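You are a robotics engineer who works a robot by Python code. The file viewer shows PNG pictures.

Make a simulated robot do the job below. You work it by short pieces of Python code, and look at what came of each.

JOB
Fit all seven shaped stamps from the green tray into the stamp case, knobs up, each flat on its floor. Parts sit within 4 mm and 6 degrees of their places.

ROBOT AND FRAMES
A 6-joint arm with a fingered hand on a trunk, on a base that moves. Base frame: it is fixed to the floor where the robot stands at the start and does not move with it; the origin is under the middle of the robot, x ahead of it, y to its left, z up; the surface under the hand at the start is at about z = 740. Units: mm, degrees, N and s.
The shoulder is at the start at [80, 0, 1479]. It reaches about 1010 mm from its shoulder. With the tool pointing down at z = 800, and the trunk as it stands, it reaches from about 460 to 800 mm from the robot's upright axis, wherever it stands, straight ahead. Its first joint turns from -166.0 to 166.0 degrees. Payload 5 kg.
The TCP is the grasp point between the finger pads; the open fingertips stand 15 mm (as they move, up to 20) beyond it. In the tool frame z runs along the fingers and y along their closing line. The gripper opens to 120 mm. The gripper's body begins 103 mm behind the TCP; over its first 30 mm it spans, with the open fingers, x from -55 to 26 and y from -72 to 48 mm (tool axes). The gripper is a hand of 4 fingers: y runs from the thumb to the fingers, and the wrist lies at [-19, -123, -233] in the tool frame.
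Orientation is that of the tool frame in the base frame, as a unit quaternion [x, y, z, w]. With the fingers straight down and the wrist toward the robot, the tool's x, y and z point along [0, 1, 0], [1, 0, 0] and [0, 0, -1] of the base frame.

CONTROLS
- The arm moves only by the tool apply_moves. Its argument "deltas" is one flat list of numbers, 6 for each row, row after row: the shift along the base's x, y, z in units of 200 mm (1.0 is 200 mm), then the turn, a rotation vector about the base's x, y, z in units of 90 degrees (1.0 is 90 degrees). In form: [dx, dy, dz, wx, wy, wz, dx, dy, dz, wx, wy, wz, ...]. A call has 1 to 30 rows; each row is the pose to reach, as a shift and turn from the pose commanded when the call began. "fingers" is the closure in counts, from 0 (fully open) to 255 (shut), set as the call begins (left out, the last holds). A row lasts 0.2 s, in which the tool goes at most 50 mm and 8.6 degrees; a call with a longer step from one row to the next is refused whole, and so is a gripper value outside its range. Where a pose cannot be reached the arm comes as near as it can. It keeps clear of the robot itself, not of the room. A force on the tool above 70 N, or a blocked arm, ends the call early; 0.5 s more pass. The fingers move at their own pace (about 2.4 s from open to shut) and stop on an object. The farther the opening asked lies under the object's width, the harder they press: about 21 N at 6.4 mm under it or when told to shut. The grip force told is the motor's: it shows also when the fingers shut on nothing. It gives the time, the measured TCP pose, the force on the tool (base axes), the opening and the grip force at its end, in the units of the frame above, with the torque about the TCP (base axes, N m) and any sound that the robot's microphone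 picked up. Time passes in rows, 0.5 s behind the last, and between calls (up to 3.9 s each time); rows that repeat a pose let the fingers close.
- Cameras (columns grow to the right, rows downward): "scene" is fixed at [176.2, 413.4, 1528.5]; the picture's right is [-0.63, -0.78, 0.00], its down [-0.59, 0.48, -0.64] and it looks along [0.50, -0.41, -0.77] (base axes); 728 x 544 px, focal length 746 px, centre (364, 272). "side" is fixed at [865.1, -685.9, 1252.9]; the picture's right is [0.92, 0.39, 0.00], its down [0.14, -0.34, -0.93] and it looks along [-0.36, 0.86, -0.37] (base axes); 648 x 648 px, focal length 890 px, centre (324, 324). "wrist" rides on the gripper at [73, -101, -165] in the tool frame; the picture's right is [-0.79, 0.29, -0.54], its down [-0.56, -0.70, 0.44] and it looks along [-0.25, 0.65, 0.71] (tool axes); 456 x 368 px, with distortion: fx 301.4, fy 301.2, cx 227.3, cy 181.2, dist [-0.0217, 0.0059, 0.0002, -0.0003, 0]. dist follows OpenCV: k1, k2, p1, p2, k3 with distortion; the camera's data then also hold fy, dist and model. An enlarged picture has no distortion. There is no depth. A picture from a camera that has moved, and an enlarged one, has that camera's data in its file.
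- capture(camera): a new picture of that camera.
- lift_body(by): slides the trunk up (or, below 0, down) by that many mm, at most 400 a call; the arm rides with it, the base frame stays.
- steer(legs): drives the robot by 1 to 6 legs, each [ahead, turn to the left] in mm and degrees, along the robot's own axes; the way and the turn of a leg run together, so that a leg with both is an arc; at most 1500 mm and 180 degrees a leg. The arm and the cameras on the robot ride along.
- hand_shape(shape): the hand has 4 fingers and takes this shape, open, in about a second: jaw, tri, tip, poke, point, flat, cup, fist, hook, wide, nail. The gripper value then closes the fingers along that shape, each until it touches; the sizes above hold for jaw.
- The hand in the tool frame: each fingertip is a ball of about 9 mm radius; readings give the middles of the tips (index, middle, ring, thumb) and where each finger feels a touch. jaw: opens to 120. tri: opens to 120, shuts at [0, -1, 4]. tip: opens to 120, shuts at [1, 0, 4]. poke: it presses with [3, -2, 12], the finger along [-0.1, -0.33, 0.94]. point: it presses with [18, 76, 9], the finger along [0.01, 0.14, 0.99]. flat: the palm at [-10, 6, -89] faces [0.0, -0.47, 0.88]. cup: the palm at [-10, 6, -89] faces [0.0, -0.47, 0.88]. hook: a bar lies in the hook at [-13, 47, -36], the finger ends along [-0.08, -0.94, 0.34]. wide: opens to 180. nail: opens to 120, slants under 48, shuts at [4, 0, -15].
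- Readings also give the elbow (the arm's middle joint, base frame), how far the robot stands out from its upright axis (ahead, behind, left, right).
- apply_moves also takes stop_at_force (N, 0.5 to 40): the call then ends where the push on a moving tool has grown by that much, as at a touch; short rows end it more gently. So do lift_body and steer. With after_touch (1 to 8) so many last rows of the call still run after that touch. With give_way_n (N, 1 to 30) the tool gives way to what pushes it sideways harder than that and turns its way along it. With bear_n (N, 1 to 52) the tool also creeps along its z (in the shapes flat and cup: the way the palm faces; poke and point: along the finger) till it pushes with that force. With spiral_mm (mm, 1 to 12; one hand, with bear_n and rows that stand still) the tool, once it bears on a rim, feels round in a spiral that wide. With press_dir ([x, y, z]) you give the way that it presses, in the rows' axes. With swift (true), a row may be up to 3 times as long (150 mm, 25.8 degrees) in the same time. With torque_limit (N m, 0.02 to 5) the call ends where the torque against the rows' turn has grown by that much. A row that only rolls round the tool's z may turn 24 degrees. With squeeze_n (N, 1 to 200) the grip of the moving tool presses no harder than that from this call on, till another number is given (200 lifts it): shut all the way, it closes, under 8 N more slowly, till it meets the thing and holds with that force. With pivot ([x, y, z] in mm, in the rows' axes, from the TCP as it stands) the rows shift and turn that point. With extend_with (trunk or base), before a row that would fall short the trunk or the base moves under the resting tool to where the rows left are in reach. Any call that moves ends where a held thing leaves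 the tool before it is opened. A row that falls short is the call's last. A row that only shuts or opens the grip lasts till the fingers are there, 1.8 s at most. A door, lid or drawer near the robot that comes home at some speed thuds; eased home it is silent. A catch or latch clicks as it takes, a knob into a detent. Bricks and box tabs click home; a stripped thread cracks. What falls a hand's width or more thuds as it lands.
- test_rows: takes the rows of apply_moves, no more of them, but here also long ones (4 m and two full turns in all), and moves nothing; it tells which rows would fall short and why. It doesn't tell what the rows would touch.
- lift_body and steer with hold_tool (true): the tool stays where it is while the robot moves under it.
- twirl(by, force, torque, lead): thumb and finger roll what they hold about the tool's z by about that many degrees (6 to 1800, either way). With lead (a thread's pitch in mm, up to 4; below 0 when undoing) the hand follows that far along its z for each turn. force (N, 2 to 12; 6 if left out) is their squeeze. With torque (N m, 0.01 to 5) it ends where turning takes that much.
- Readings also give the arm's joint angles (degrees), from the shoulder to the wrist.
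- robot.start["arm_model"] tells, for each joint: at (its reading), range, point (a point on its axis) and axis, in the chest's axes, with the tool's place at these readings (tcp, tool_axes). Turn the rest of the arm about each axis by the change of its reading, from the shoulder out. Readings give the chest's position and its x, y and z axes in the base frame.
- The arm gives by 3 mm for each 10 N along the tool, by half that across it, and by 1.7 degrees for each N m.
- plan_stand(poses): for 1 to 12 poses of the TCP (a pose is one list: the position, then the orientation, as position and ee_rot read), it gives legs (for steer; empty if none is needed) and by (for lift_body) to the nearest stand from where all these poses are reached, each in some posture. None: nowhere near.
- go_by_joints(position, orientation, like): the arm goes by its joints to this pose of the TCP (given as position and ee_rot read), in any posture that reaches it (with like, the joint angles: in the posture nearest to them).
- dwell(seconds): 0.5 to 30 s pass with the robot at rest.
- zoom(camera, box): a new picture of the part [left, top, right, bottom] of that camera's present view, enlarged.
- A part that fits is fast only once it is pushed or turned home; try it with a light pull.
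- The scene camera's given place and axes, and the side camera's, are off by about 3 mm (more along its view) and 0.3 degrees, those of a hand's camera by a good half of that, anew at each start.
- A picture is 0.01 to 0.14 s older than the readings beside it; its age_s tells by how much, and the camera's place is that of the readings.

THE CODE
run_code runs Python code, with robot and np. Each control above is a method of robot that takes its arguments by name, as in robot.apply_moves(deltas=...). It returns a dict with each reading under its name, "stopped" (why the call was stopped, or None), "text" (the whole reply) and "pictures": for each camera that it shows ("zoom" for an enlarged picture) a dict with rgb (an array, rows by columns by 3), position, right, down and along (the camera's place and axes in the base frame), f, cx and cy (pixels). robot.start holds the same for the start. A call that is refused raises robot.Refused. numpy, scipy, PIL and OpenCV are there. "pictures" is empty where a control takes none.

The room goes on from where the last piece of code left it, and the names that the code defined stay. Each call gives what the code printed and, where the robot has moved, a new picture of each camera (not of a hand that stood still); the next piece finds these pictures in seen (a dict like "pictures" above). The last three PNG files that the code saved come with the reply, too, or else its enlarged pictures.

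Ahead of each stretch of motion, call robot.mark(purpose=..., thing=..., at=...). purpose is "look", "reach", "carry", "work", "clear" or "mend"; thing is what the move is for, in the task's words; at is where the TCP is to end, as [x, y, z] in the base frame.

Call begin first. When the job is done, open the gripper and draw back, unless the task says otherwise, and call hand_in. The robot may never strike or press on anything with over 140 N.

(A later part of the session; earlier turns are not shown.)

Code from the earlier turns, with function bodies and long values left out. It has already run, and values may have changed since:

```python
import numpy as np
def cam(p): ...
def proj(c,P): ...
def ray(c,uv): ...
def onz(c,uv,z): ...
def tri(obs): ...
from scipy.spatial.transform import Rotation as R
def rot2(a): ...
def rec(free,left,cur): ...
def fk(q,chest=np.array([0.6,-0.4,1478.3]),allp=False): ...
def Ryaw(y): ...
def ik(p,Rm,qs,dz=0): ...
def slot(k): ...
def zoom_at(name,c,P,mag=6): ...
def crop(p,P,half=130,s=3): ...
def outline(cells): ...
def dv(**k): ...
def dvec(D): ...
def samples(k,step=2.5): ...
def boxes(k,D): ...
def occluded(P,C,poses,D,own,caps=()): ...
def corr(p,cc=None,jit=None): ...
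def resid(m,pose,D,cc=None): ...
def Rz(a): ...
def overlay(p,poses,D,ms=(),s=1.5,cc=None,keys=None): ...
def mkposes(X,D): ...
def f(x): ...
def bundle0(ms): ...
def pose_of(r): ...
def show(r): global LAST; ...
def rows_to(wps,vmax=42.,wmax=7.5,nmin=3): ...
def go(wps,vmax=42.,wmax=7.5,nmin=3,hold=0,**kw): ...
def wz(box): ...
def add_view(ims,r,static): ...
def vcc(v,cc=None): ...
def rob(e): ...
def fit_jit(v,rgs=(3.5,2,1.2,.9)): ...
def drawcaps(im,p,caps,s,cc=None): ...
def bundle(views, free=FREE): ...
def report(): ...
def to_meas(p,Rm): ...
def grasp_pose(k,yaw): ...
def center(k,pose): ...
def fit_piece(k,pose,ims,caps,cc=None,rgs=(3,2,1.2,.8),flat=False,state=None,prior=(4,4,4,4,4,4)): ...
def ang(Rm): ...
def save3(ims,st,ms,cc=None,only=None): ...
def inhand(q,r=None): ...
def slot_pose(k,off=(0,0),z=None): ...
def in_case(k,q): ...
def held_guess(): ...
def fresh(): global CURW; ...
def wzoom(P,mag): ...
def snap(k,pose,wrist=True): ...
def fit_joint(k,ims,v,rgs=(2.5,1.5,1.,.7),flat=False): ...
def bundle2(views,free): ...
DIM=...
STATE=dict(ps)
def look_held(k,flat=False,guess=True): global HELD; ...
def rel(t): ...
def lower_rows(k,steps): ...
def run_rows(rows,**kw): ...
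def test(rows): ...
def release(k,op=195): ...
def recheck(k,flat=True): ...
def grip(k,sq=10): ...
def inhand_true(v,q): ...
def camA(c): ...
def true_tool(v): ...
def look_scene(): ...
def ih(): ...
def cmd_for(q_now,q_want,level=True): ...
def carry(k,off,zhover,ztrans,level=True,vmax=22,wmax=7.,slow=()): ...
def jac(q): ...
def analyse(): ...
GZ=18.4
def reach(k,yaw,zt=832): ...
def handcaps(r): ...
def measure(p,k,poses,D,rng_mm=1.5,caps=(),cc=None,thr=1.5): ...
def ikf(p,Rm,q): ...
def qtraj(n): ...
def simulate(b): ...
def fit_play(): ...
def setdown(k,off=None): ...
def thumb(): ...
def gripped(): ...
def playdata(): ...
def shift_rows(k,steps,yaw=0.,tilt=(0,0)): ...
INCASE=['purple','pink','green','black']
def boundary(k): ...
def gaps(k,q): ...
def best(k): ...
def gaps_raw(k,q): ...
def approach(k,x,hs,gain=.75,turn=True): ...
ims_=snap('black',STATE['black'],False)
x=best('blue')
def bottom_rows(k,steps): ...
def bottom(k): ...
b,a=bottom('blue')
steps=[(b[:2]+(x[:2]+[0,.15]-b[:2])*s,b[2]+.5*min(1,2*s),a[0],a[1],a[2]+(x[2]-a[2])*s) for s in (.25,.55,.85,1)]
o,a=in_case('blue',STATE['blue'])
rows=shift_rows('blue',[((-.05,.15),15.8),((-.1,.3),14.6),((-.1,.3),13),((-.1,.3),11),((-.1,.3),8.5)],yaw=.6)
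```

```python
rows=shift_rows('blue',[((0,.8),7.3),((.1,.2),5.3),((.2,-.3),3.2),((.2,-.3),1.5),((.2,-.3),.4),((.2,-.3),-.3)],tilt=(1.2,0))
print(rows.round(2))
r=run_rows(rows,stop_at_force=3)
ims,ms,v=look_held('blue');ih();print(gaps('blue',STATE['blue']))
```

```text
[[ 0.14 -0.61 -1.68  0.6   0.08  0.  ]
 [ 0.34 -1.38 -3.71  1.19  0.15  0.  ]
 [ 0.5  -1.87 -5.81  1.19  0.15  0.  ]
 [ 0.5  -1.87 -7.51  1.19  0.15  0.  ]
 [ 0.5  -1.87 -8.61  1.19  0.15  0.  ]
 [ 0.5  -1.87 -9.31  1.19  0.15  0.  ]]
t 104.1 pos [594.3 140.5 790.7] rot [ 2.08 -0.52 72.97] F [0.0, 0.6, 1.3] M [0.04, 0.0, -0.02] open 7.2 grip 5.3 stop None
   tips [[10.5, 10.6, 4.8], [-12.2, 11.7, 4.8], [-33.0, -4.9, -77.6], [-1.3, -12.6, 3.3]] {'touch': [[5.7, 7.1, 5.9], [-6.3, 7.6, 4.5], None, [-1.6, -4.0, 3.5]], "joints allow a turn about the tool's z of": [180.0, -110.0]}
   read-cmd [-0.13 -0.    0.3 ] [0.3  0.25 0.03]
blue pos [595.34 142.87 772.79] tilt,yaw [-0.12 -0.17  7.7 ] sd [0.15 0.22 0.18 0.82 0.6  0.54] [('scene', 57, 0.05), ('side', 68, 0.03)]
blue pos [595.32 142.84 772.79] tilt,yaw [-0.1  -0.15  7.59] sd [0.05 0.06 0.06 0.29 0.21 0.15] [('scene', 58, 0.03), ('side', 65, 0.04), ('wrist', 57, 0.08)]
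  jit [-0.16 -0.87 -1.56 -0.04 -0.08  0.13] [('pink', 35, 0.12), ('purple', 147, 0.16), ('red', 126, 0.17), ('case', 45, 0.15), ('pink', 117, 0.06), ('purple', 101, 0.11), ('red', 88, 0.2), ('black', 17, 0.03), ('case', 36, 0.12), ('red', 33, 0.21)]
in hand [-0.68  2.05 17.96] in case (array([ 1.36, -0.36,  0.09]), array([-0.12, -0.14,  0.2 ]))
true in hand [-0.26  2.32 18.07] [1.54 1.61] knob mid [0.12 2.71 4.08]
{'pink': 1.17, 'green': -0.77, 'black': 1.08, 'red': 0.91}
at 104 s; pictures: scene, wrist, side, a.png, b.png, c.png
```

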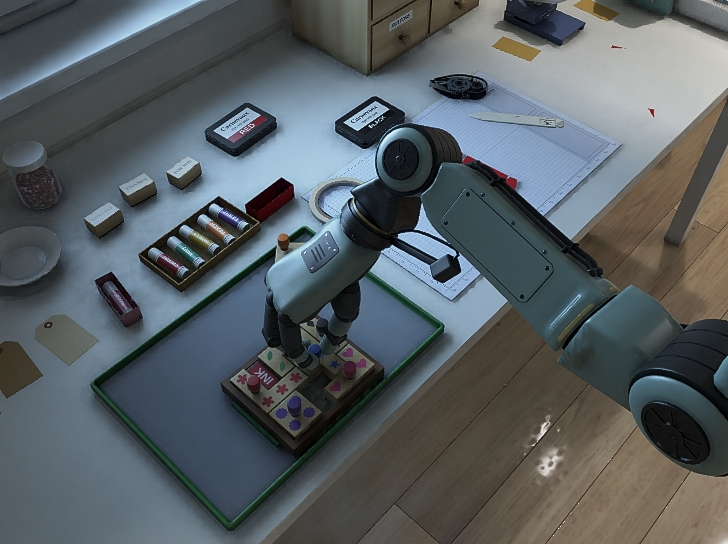

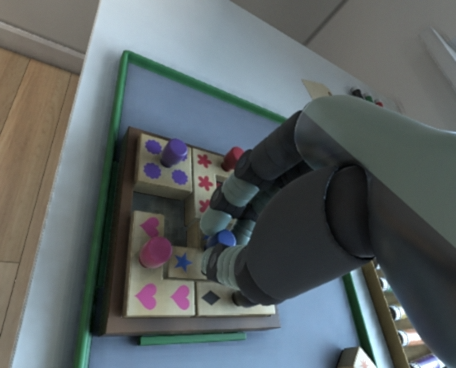

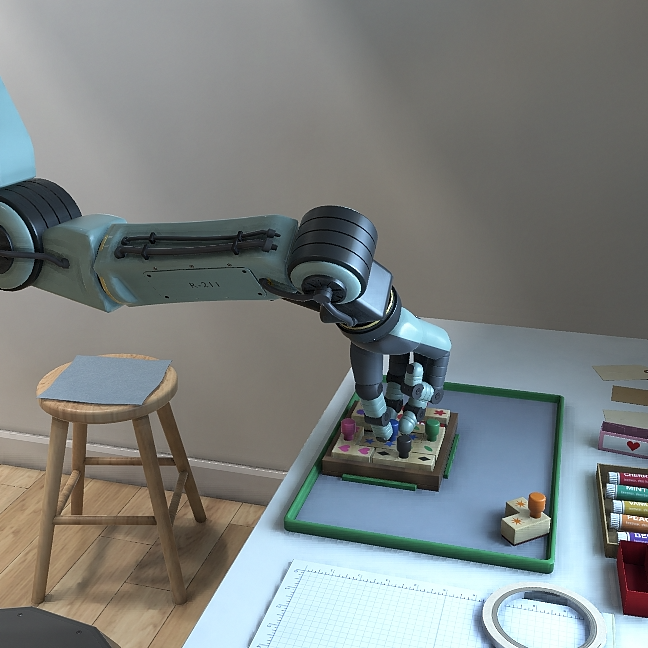

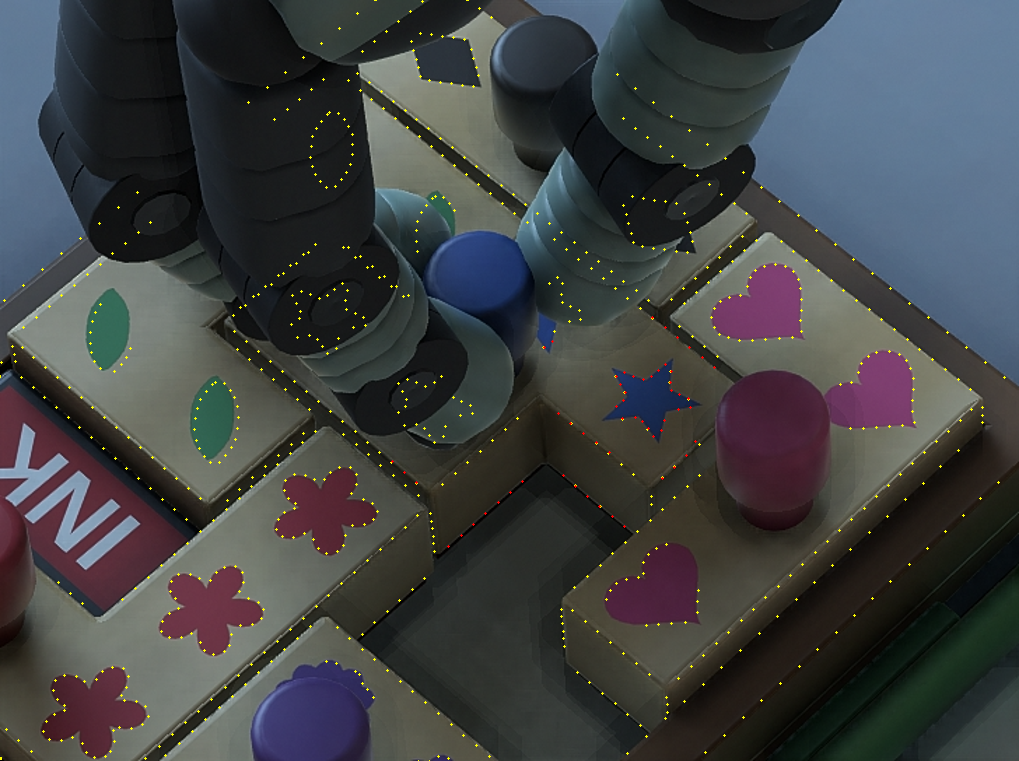

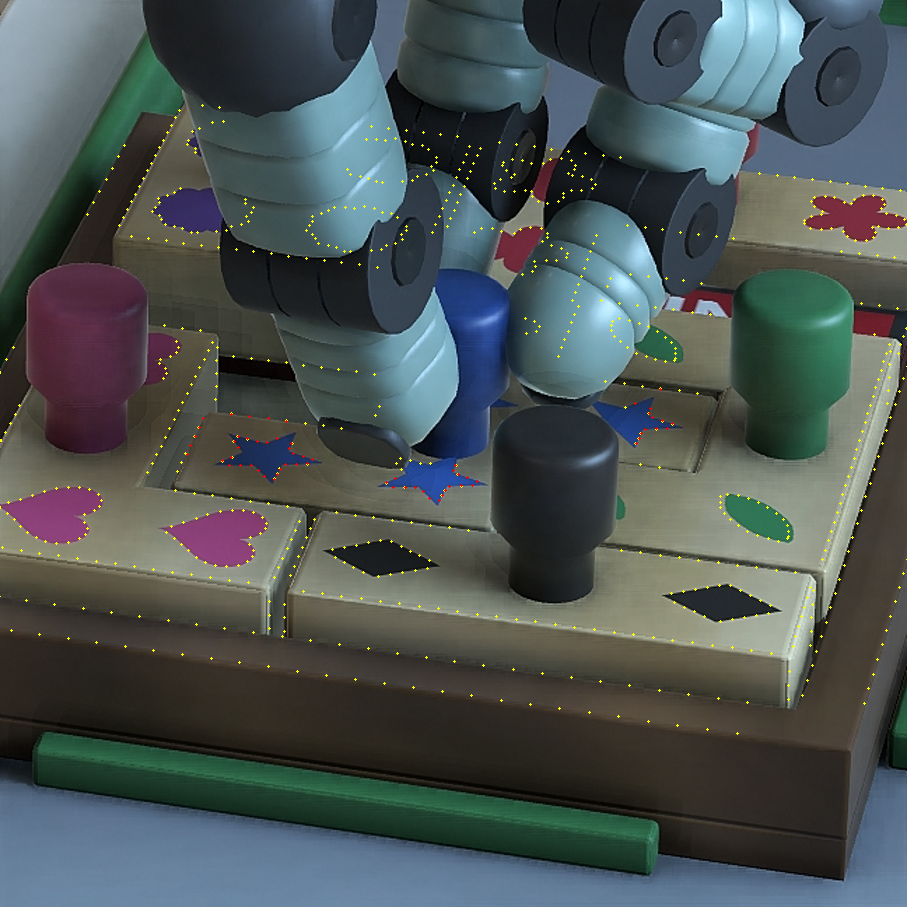

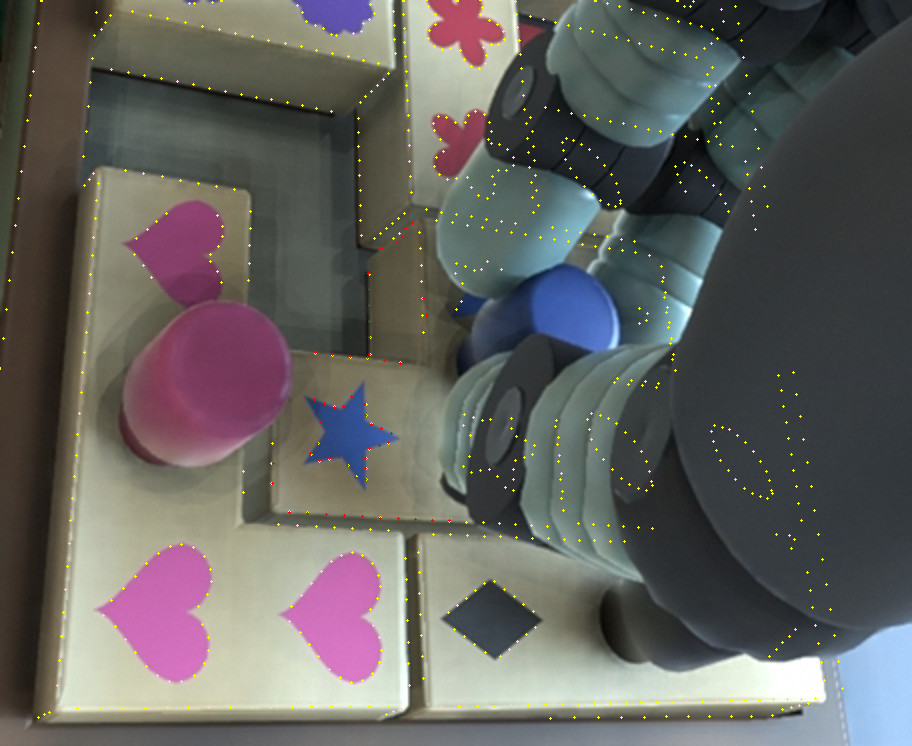

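```python
r=release('blue',211);INCASE.append('blue')
r=reach('orange',-15,zt=834)
for k in INCASE: recheck(k,False)
v=look_scene();print(inhand_true(v,STATE['orange']));thumb()
x=best('orange')
```

```text
t 106.6 pos [594.4 139.5 824.2] rot [ 2.08 -0.52 72.86] F [-0.3, -0.2, 0.1] M [-0.03, -0.03, 0.02] open 21.9 grip 0.1 stop None
   tips [[11.7, 20.5, 4.4], [-11.4, 20.0, 5.4], [-32.7, -7.5, -66.2], [0.3, -21.8, 3.4]] {"joints allow a turn about the tool's z of": [160.0, -60.0]}
   read-cmd [-0.03 -1.    1.8 ] [ 0.3   0.26 -0.09]
['every row is in reach', 'fingertips at the last pose, as now bent (base frame): [[791.0, 70.0, 781.0], [785.0, 47.0, 781.0], [752.0, 34.0, 851.0], [749.0, 70.0, 782.0]]']
t 110.7 pos [768.9  62.8 785.3] rot [  0.16  -0.32 -14.86] F [0.1, 0.0, -0.6] M [0.01, -0.03, 0.0] open 25.6 grip 0.1 stop None
   tips [[12.4, 22.8, 4.1], [-11.5, 21.5, 3.9], [-32.7, -7.5, -66.2], [0.8, -23.5, 2.8]] {"joints allow a turn about the tool's z of": [50.0, -80.0]}
   read-cmd [-0.11 -1.98  0.09] [ 0.12 -0.34  0.14]
purple pos [551.8  204.14 772.78] tilt,yaw [-0.16 -0.03  7.89] sd [0.03 0.04 0.04 0.16 0.17 0.13] [('scene', 145, 0.04), ('side', 143, 0.06)]
   in case (array([-0.91,  0.02,  0.08]), array([-0.16, -0.01,  0.49]))
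pink pos [550.91 125.54 772.77] tilt,yaw [ -0.27   0.13 -82.56] sd [0.04 0.04 0.06 0.15 0.19 0.09] [('scene', 148, 0.07), ('side', 127, 0.09)]
   in case (array([-0.9 , -0.81,  0.08]), array([-0.25,  0.16,  0.04]))
green pos [636.63 160.02 772.83] tilt,yaw [-0.04 -0.09 97.4 ] sd [0.05 0.05 0.07 0.17 0.24 0.1 ] [('scene', 137, 0.08), ('side', 60, 0.04)]
   in case (array([0.55, 0.36, 0.13]), array([-0.05, -0.09,  0.  ]))
black pos [619.69 112.64 772.83] tilt,yaw [0.08 0.02 8.17] sd [0.06 0.04 0.04 0.39 0.12 0.11] [('scene', 92, 0.04), ('side', 91, 0.03)]
   in case (array([-0.36, -0.45,  0.14]), array([0.08, 0.01, 0.78]))
red pos [605.3  222.39 772.84] tilt,yaw [  0.03   0.01 -82.22] sd [0.03 0.04 0.04 0.13 0.1  0.07] [('scene', 229, 0.05), ('side', 136, 0.02)]
   in case (array([-0.5 ,  0.24,  0.14]), array([0.03, 0.01, 0.39]))
blue pos [595.29 142.78 772.82] tilt,yaw [-0.1  -0.15  7.59] sd [0.04 0.04 0.05 0.25 0.19 0.11] [('scene', 158, 0.06), ('side', 82, 0.05)]
   in case (array([ 1.33, -0.42,  0.13]), array([-0.12, -0.14,  0.2 ]))
[('orange', 42, 0.09)] [ 1.54  0.89  0.75 -0.07  0.08  0.11]
(array([ 2.02846908,  0.37021722, 18.41932112]), array([ 0.00385462,  0.00381108, -0.99998531]))
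best [-0.19 -0.21  0.36] {'purple': 1.06, 'pink': 1.33, 'red': 0.83, 'blue': 1.14, 'w-x': 0.82}
at 111 s; pictures: scene, wrist, side, a.png
```

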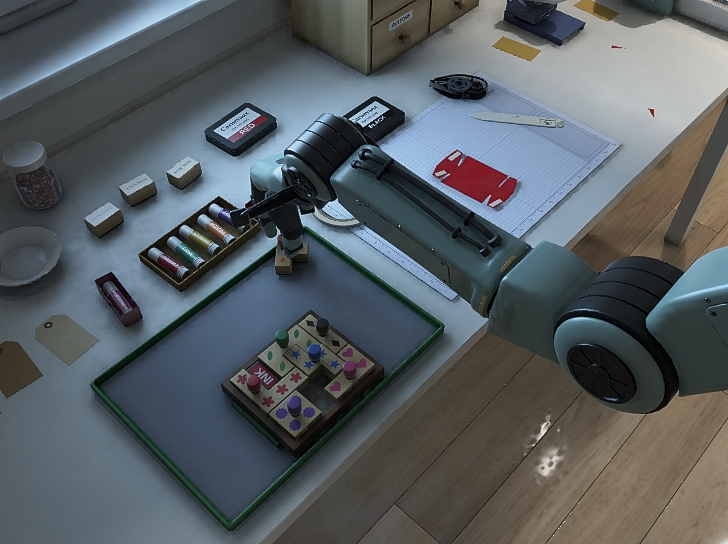

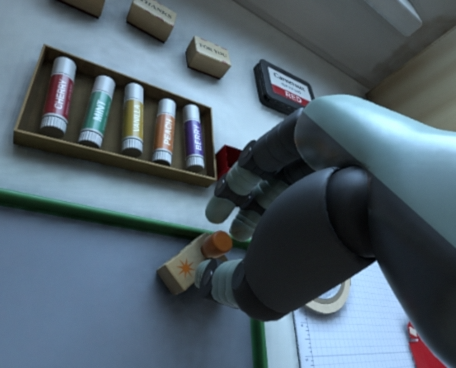

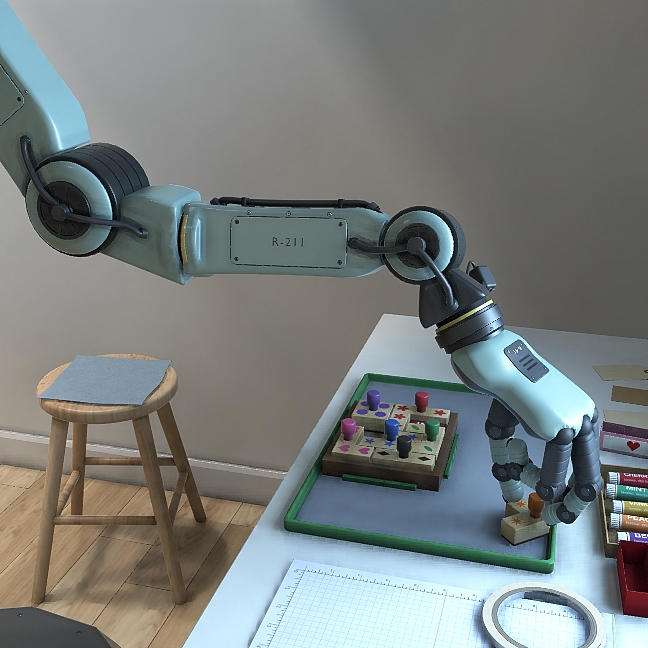

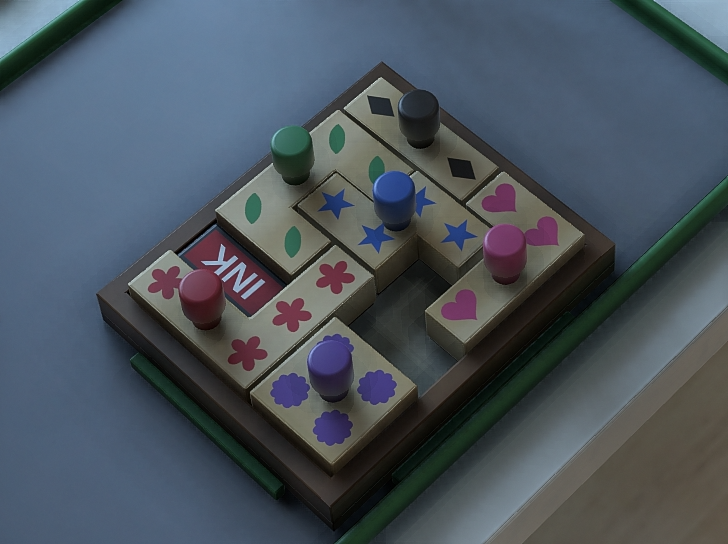

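```python
Rt,pt_=true_tool(v);want=np.r_[STATE['orange'][1][:2],DIM['zt']+GZ]-Rt@np.array([.4,.6,0]);d=(want-pt_);print(d)
r=run_rows(np.array([np.r_[d,0,0,0]]*7),fingers=255,squeeze_n=8)
ims,ms,v=look_held('orange',guess=False);ih()
```

```text
[ 0.28514228  1.68295063 -0.0136491 ]
t 112.6 pos [769.5  65.5 785.4] rot [  0.16  -0.32 -14.86] F [0.5, 0.6, 0.0] M [-0.02, 0.02, 0.03] open 4.9 grip 5.0 stop None
   tips [[10.7, 12.5, 4.1], [-12.6, 9.3, 5.3], [-32.6, -8.6, -72.6], [0.2, -14.6, 4.6]] {'mean force': [-0.1, -0.06, 0.35], 'touch': [[5.9, 6.9, 4.9], [-5.5, 6.5, 4.5], None, [1.4, -6.5, 4.7]], "joints allow a turn about the tool's z of": [50.0, -80.0]}
   read-cmd [ 0.2  -0.96  0.2 ] [ 0.12 -0.34  0.14]
orange pos [770.4   65.58 767.18] tilt,yaw [  1.16   0.66 136.64] sd [0.13 0.21 0.29 0.62 0.96 0.47] [('scene', 81, 0.08), ('side', 91, 0.1)]
orange pos [770.38  65.57 767.21] tilt,yaw [  1.05   0.72 136.5 ] sd [0.05 0.08 0.1  0.22 0.34 0.17] [('scene', 81, 0.08), ('side', 87, 0.04), ('wrist', 49, 0.07)]
  jit [ 0.08 -0.1   0.72  0.01  0.01  0.03] []
in hand [ 0.23  0.74 18.2 ] in case (array([ 187.03, -132.52,   -5.49]), array([  1.14,   0.58, -50.9 ]))
true in hand [ 1.31  0.68 17.11] [-0.54  1.13] knob mid [1.18 0.95 3.11]
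at 113 s; pictures: scene, wrist, side, a.png, b.png, c.png
```

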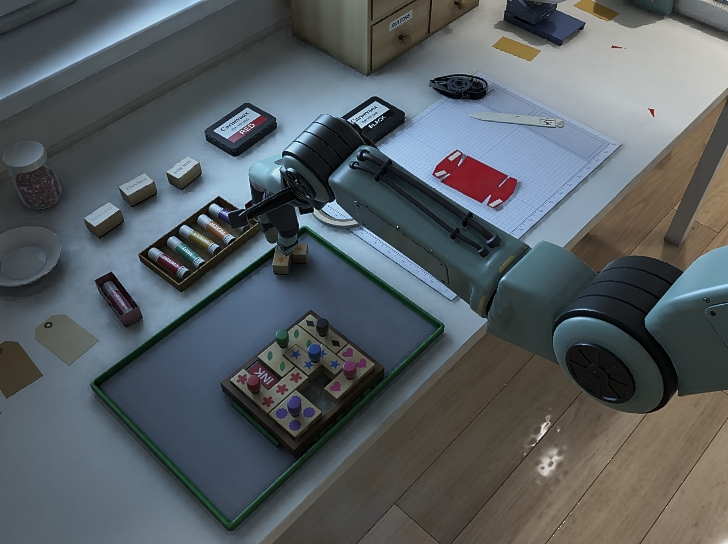

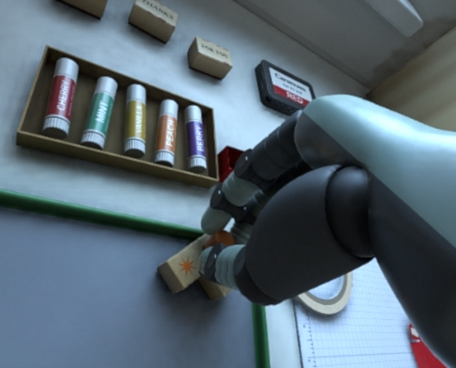

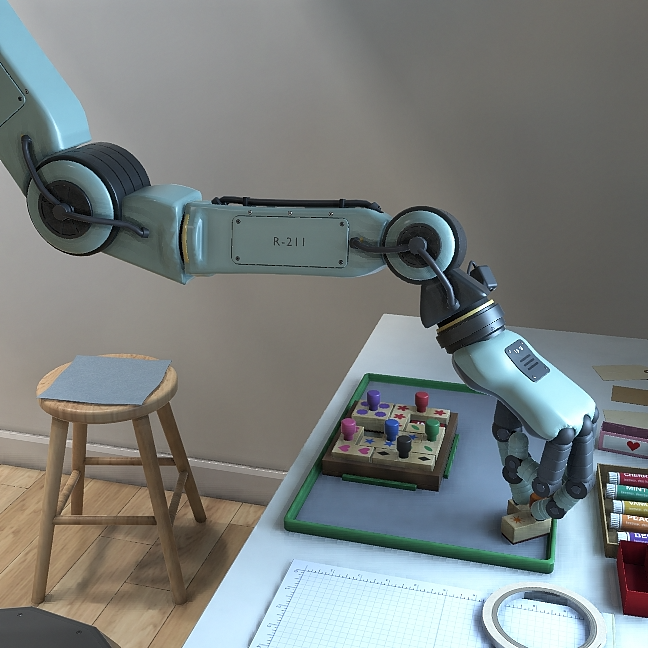

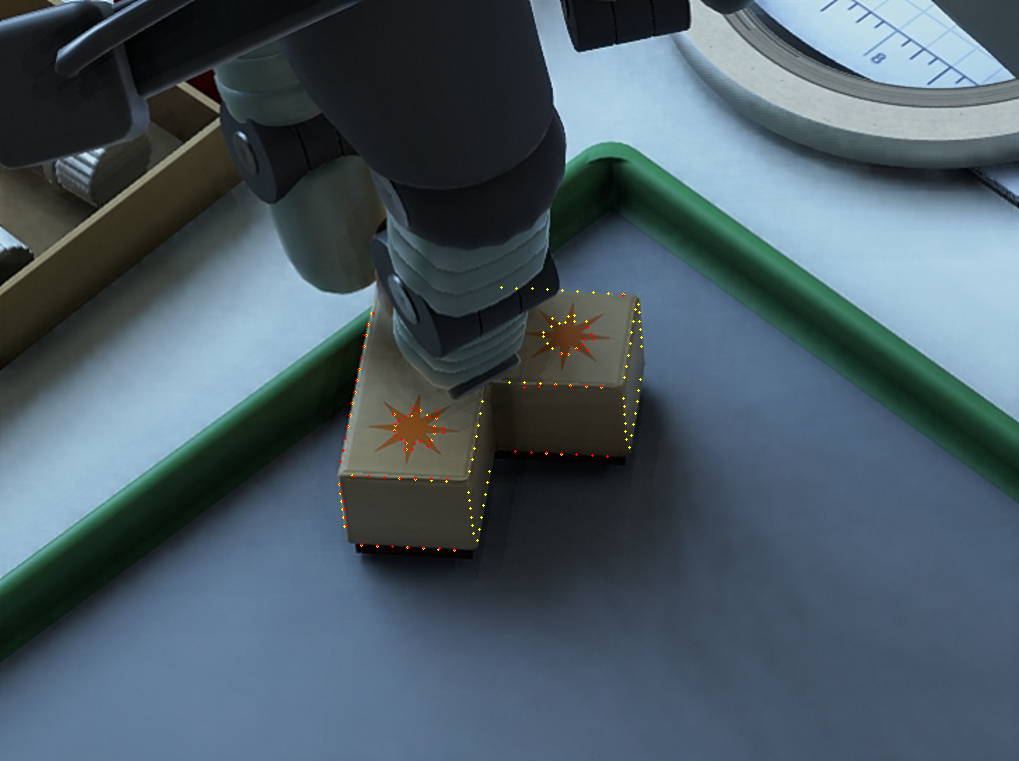

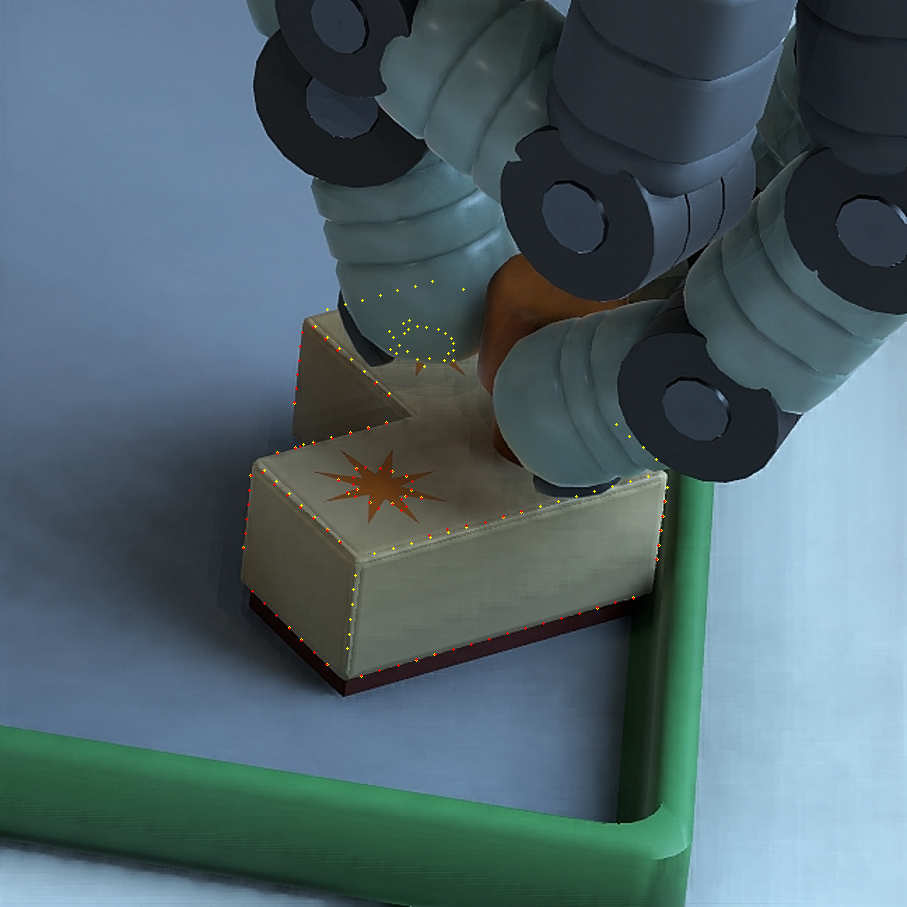

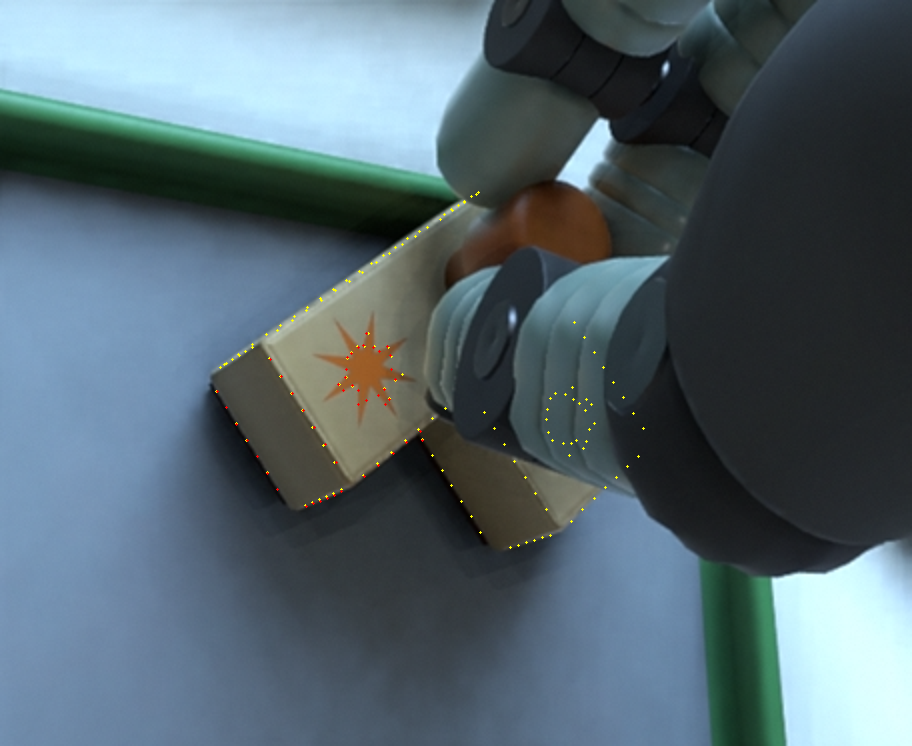

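```python
r=carry('orange',(-.2,-.2),797,821,slow=(1.5,4,8,14))
if r['stopped'] is None:
    ims,ms,v=look_held('orange');ih();print(gaps('orange',STATE['orange']),bottom('orange'))
```

```text
25
['every row is in reach', 'fingertips at the last pose, as now bent (base frame): [[571.0, 189.0, 812.0], [583.0, 169.0, 811.0], [579.0, 141.0, 889.0], [556.0, 165.0, 811.0]]']
t 118.0 pos [567.7 172.5 815.3] rot [-0.16 -1.32 35.59] F [0.3, 0.4, -0.2] M [-0.01, 0.0, 0.01] open 4.3 grip 8.1 stop None
   tips [[12.4, 12.2, 4.8], [-11.7, 9.0, 5.4], [-33.0, -3.6, -77.0], [-0.4, -14.2, 3.6]] {'touch': [[6.2, 6.8, 4.7], [-5.9, 5.5, 5.0], None, [0.1, -6.0, 4.1]], "joints allow a turn about the tool's z of": [120.0, -100.0]}
   read-cmd [ 0.18 -0.73  0.31] [ 0.36 -0.01 -0.3 ]
orange pos [568.02 174.38 796.45] tilt,yaw [   1.04   -0.61 -172.94] sd [0.19 0.22 0.39 1.08 0.78 0.47] [('scene', 62, 0.07), ('side', 95, 0.1)]
orange pos [568.08 174.32 796.42] tilt,yaw [   0.68   -0.74 -173.06] sd [0.06 0.06 0.13 0.35 0.25 0.16] [('scene', 62, 0.05), ('side', 93, 0.07), ('wrist', 53, 0.05)]
  jit [ 0.32 -0.08 -0.18  0.   -0.03  0.03] [('purple', 72, 0.07), ('red', 75, 0.1), ('case', 33, 0.47), ('pink', 83, 0.08), ('purple', 122, 0.07), ('red', 75, 0.11), ('case', 97, 0.13), ('pink', 56, 0.06), ('case', 10, 0.13)]
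in hand [ 1.44  0.98 18.9 ] in case (array([ 0.4 ,  1.35, 23.72]), array([ 0.58, -0.82, -0.45]))
true in hand [ 1.17  1.26 17.94] [-0.59  0.21] knob mid [1.03 1.31 3.95]
{'purple': -1.07, 'pink': 2.13, 'red': -0.16, 'blue': 1.54, 'w-x': 1.64} (array([ 0.65,  1.52, 26.72]), array([ 0.58, -0.82, -0.45]))
at 118 s; pictures: scene, wrist, side, a.png, b.png, c.png
```

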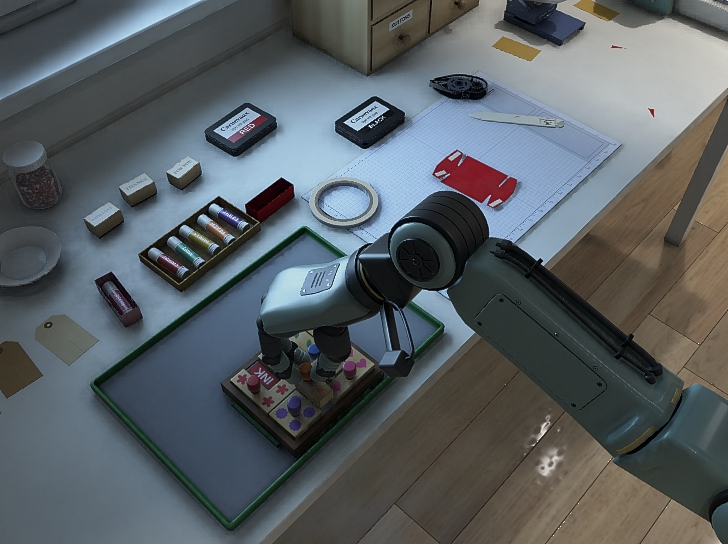

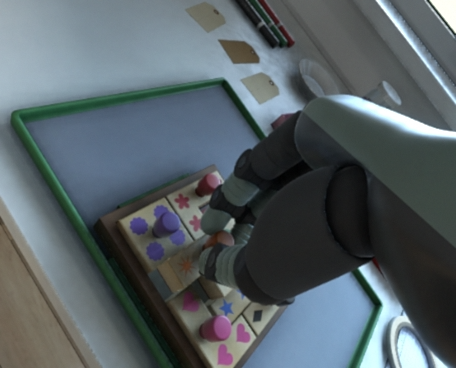

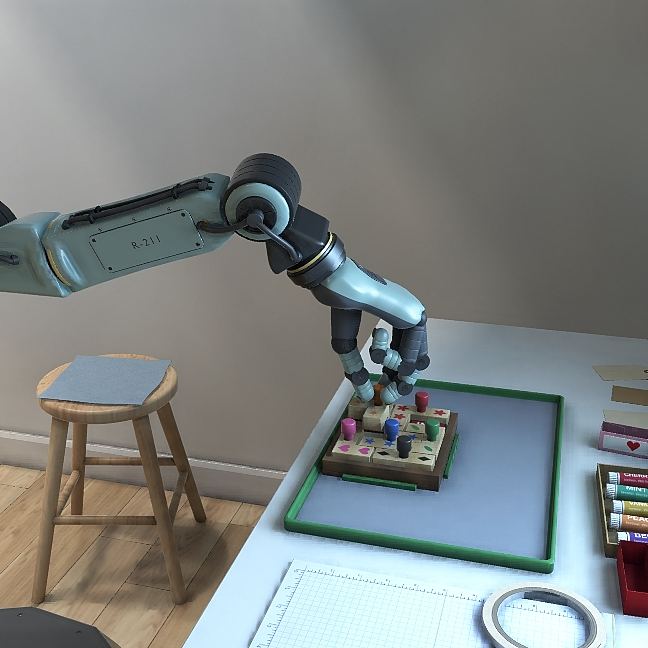

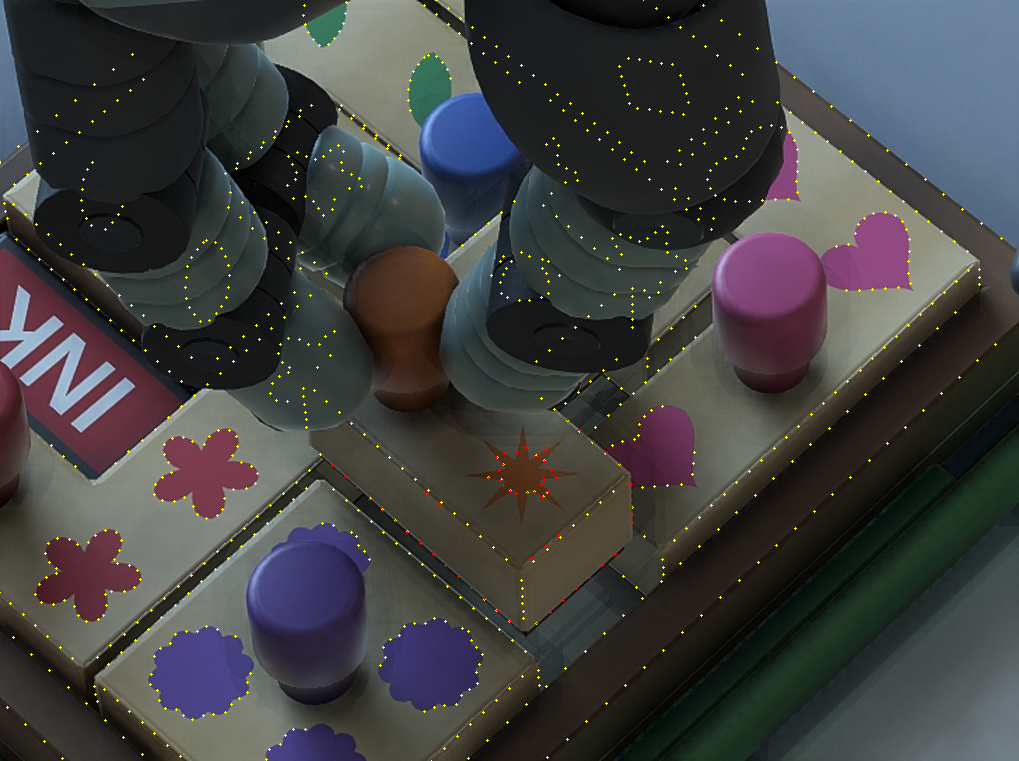

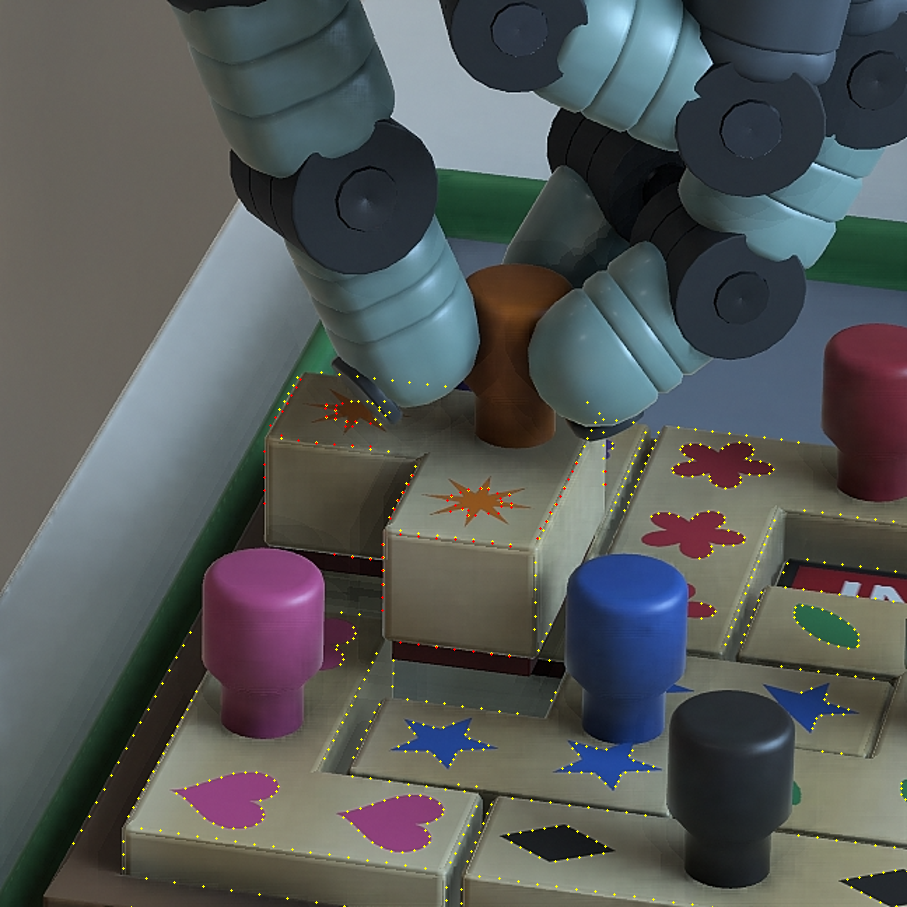

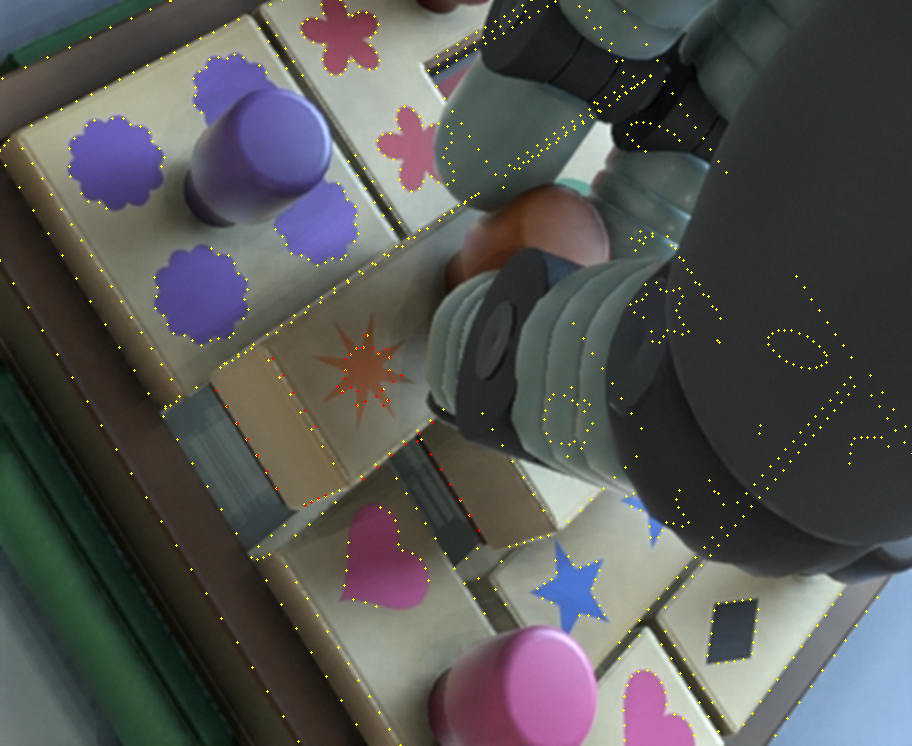

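```python
rows=shift_rows('orange',[((0,.7),23),((-.5,-.1),22),((-.5,-.15),20.7),((-.5,-.15),19.4)],yaw=.7)
print(rows.round(2))
r=run_rows(rows,stop_at_force=2.5)
ims,ms,v=look_held('orange');ih();print(gaps('orange',STATE['orange']),bottom('orange'))
```

```text
[[-0.3  -0.7  -0.72  0.    0.    0.35]
 [-0.68 -1.56 -1.72  0.    0.    0.7 ]
 [-0.68 -1.61 -3.02  0.    0.    0.7 ]
 [-0.68 -1.61 -4.32  0.    0.    0.7 ]]
t 119.2 pos [565.6 171.6 811.4] rot [-0.16 -1.32 36.51] F [-0.4, 0.1, -1.2] M [0.0, 0.0, 0.02] open 4.6 grip 8.1 stop None
   tips [[12.0, 10.9, 4.8], [-11.6, 8.3, 4.3], [-33.0, -3.6, -77.0], [-0.4, -14.2, 3.6]] {'touch': [[5.4, 6.3, 4.0], [-6.3, 4.9, 4.3], None, [-0.6, -5.9, 3.8]], "joints allow a turn about the tool's z of": [120.0, -100.0]}
   read-cmd [-1.24 -0.02  0.73] [ 0.35 -0.01 -0.08]
orange pos [567.57 173.31 792.25] tilt,yaw [   0.6    -1.79 -171.19] sd [0.19 0.24 0.39 1.1  0.78 0.49] [('scene', 59, 0.07), ('side', 93, 0.11)]
orange pos [567.64 173.24 792.19] tilt,yaw [   0.17   -1.72 -171.33] sd [0.06 0.07 0.14 0.37 0.26 0.17] [('scene', 58, 0.06), ('side', 90, 0.07), ('wrist', 48, 0.08)]
  jit [ 0.35  0.37 -0.8   0.01 -0.04  0.05] [('purple', 77, 0.08), ('red', 67, 0.11), ('case', 35, 0.49), ('pink', 80, 0.1), ('purple', 120, 0.07), ('red', 67, 0.11), ('case', 97, 0.14), ('pink', 55, 0.06), ('case', 11, 0.19)]
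in hand [ 0.29  2.21 19.25] in case (array([-0.18,  0.34, 19.5 ]), array([-0.05, -1.73,  1.27]))
true in hand [ 0.99  1.27 17.76] [ 0.31 -0.28] knob mid [1.07 1.2  3.76]
{'purple': 0.53, 'pink': 1.27, 'red': 0.15, 'blue': 1.1, 'w-x': 1.2} (array([ 0.34,  0.32, 22.51]), array([-0.05, -1.73,  1.27]))
at 119 s; pictures: scene, wrist, side, a.png, b.png, c.png
```

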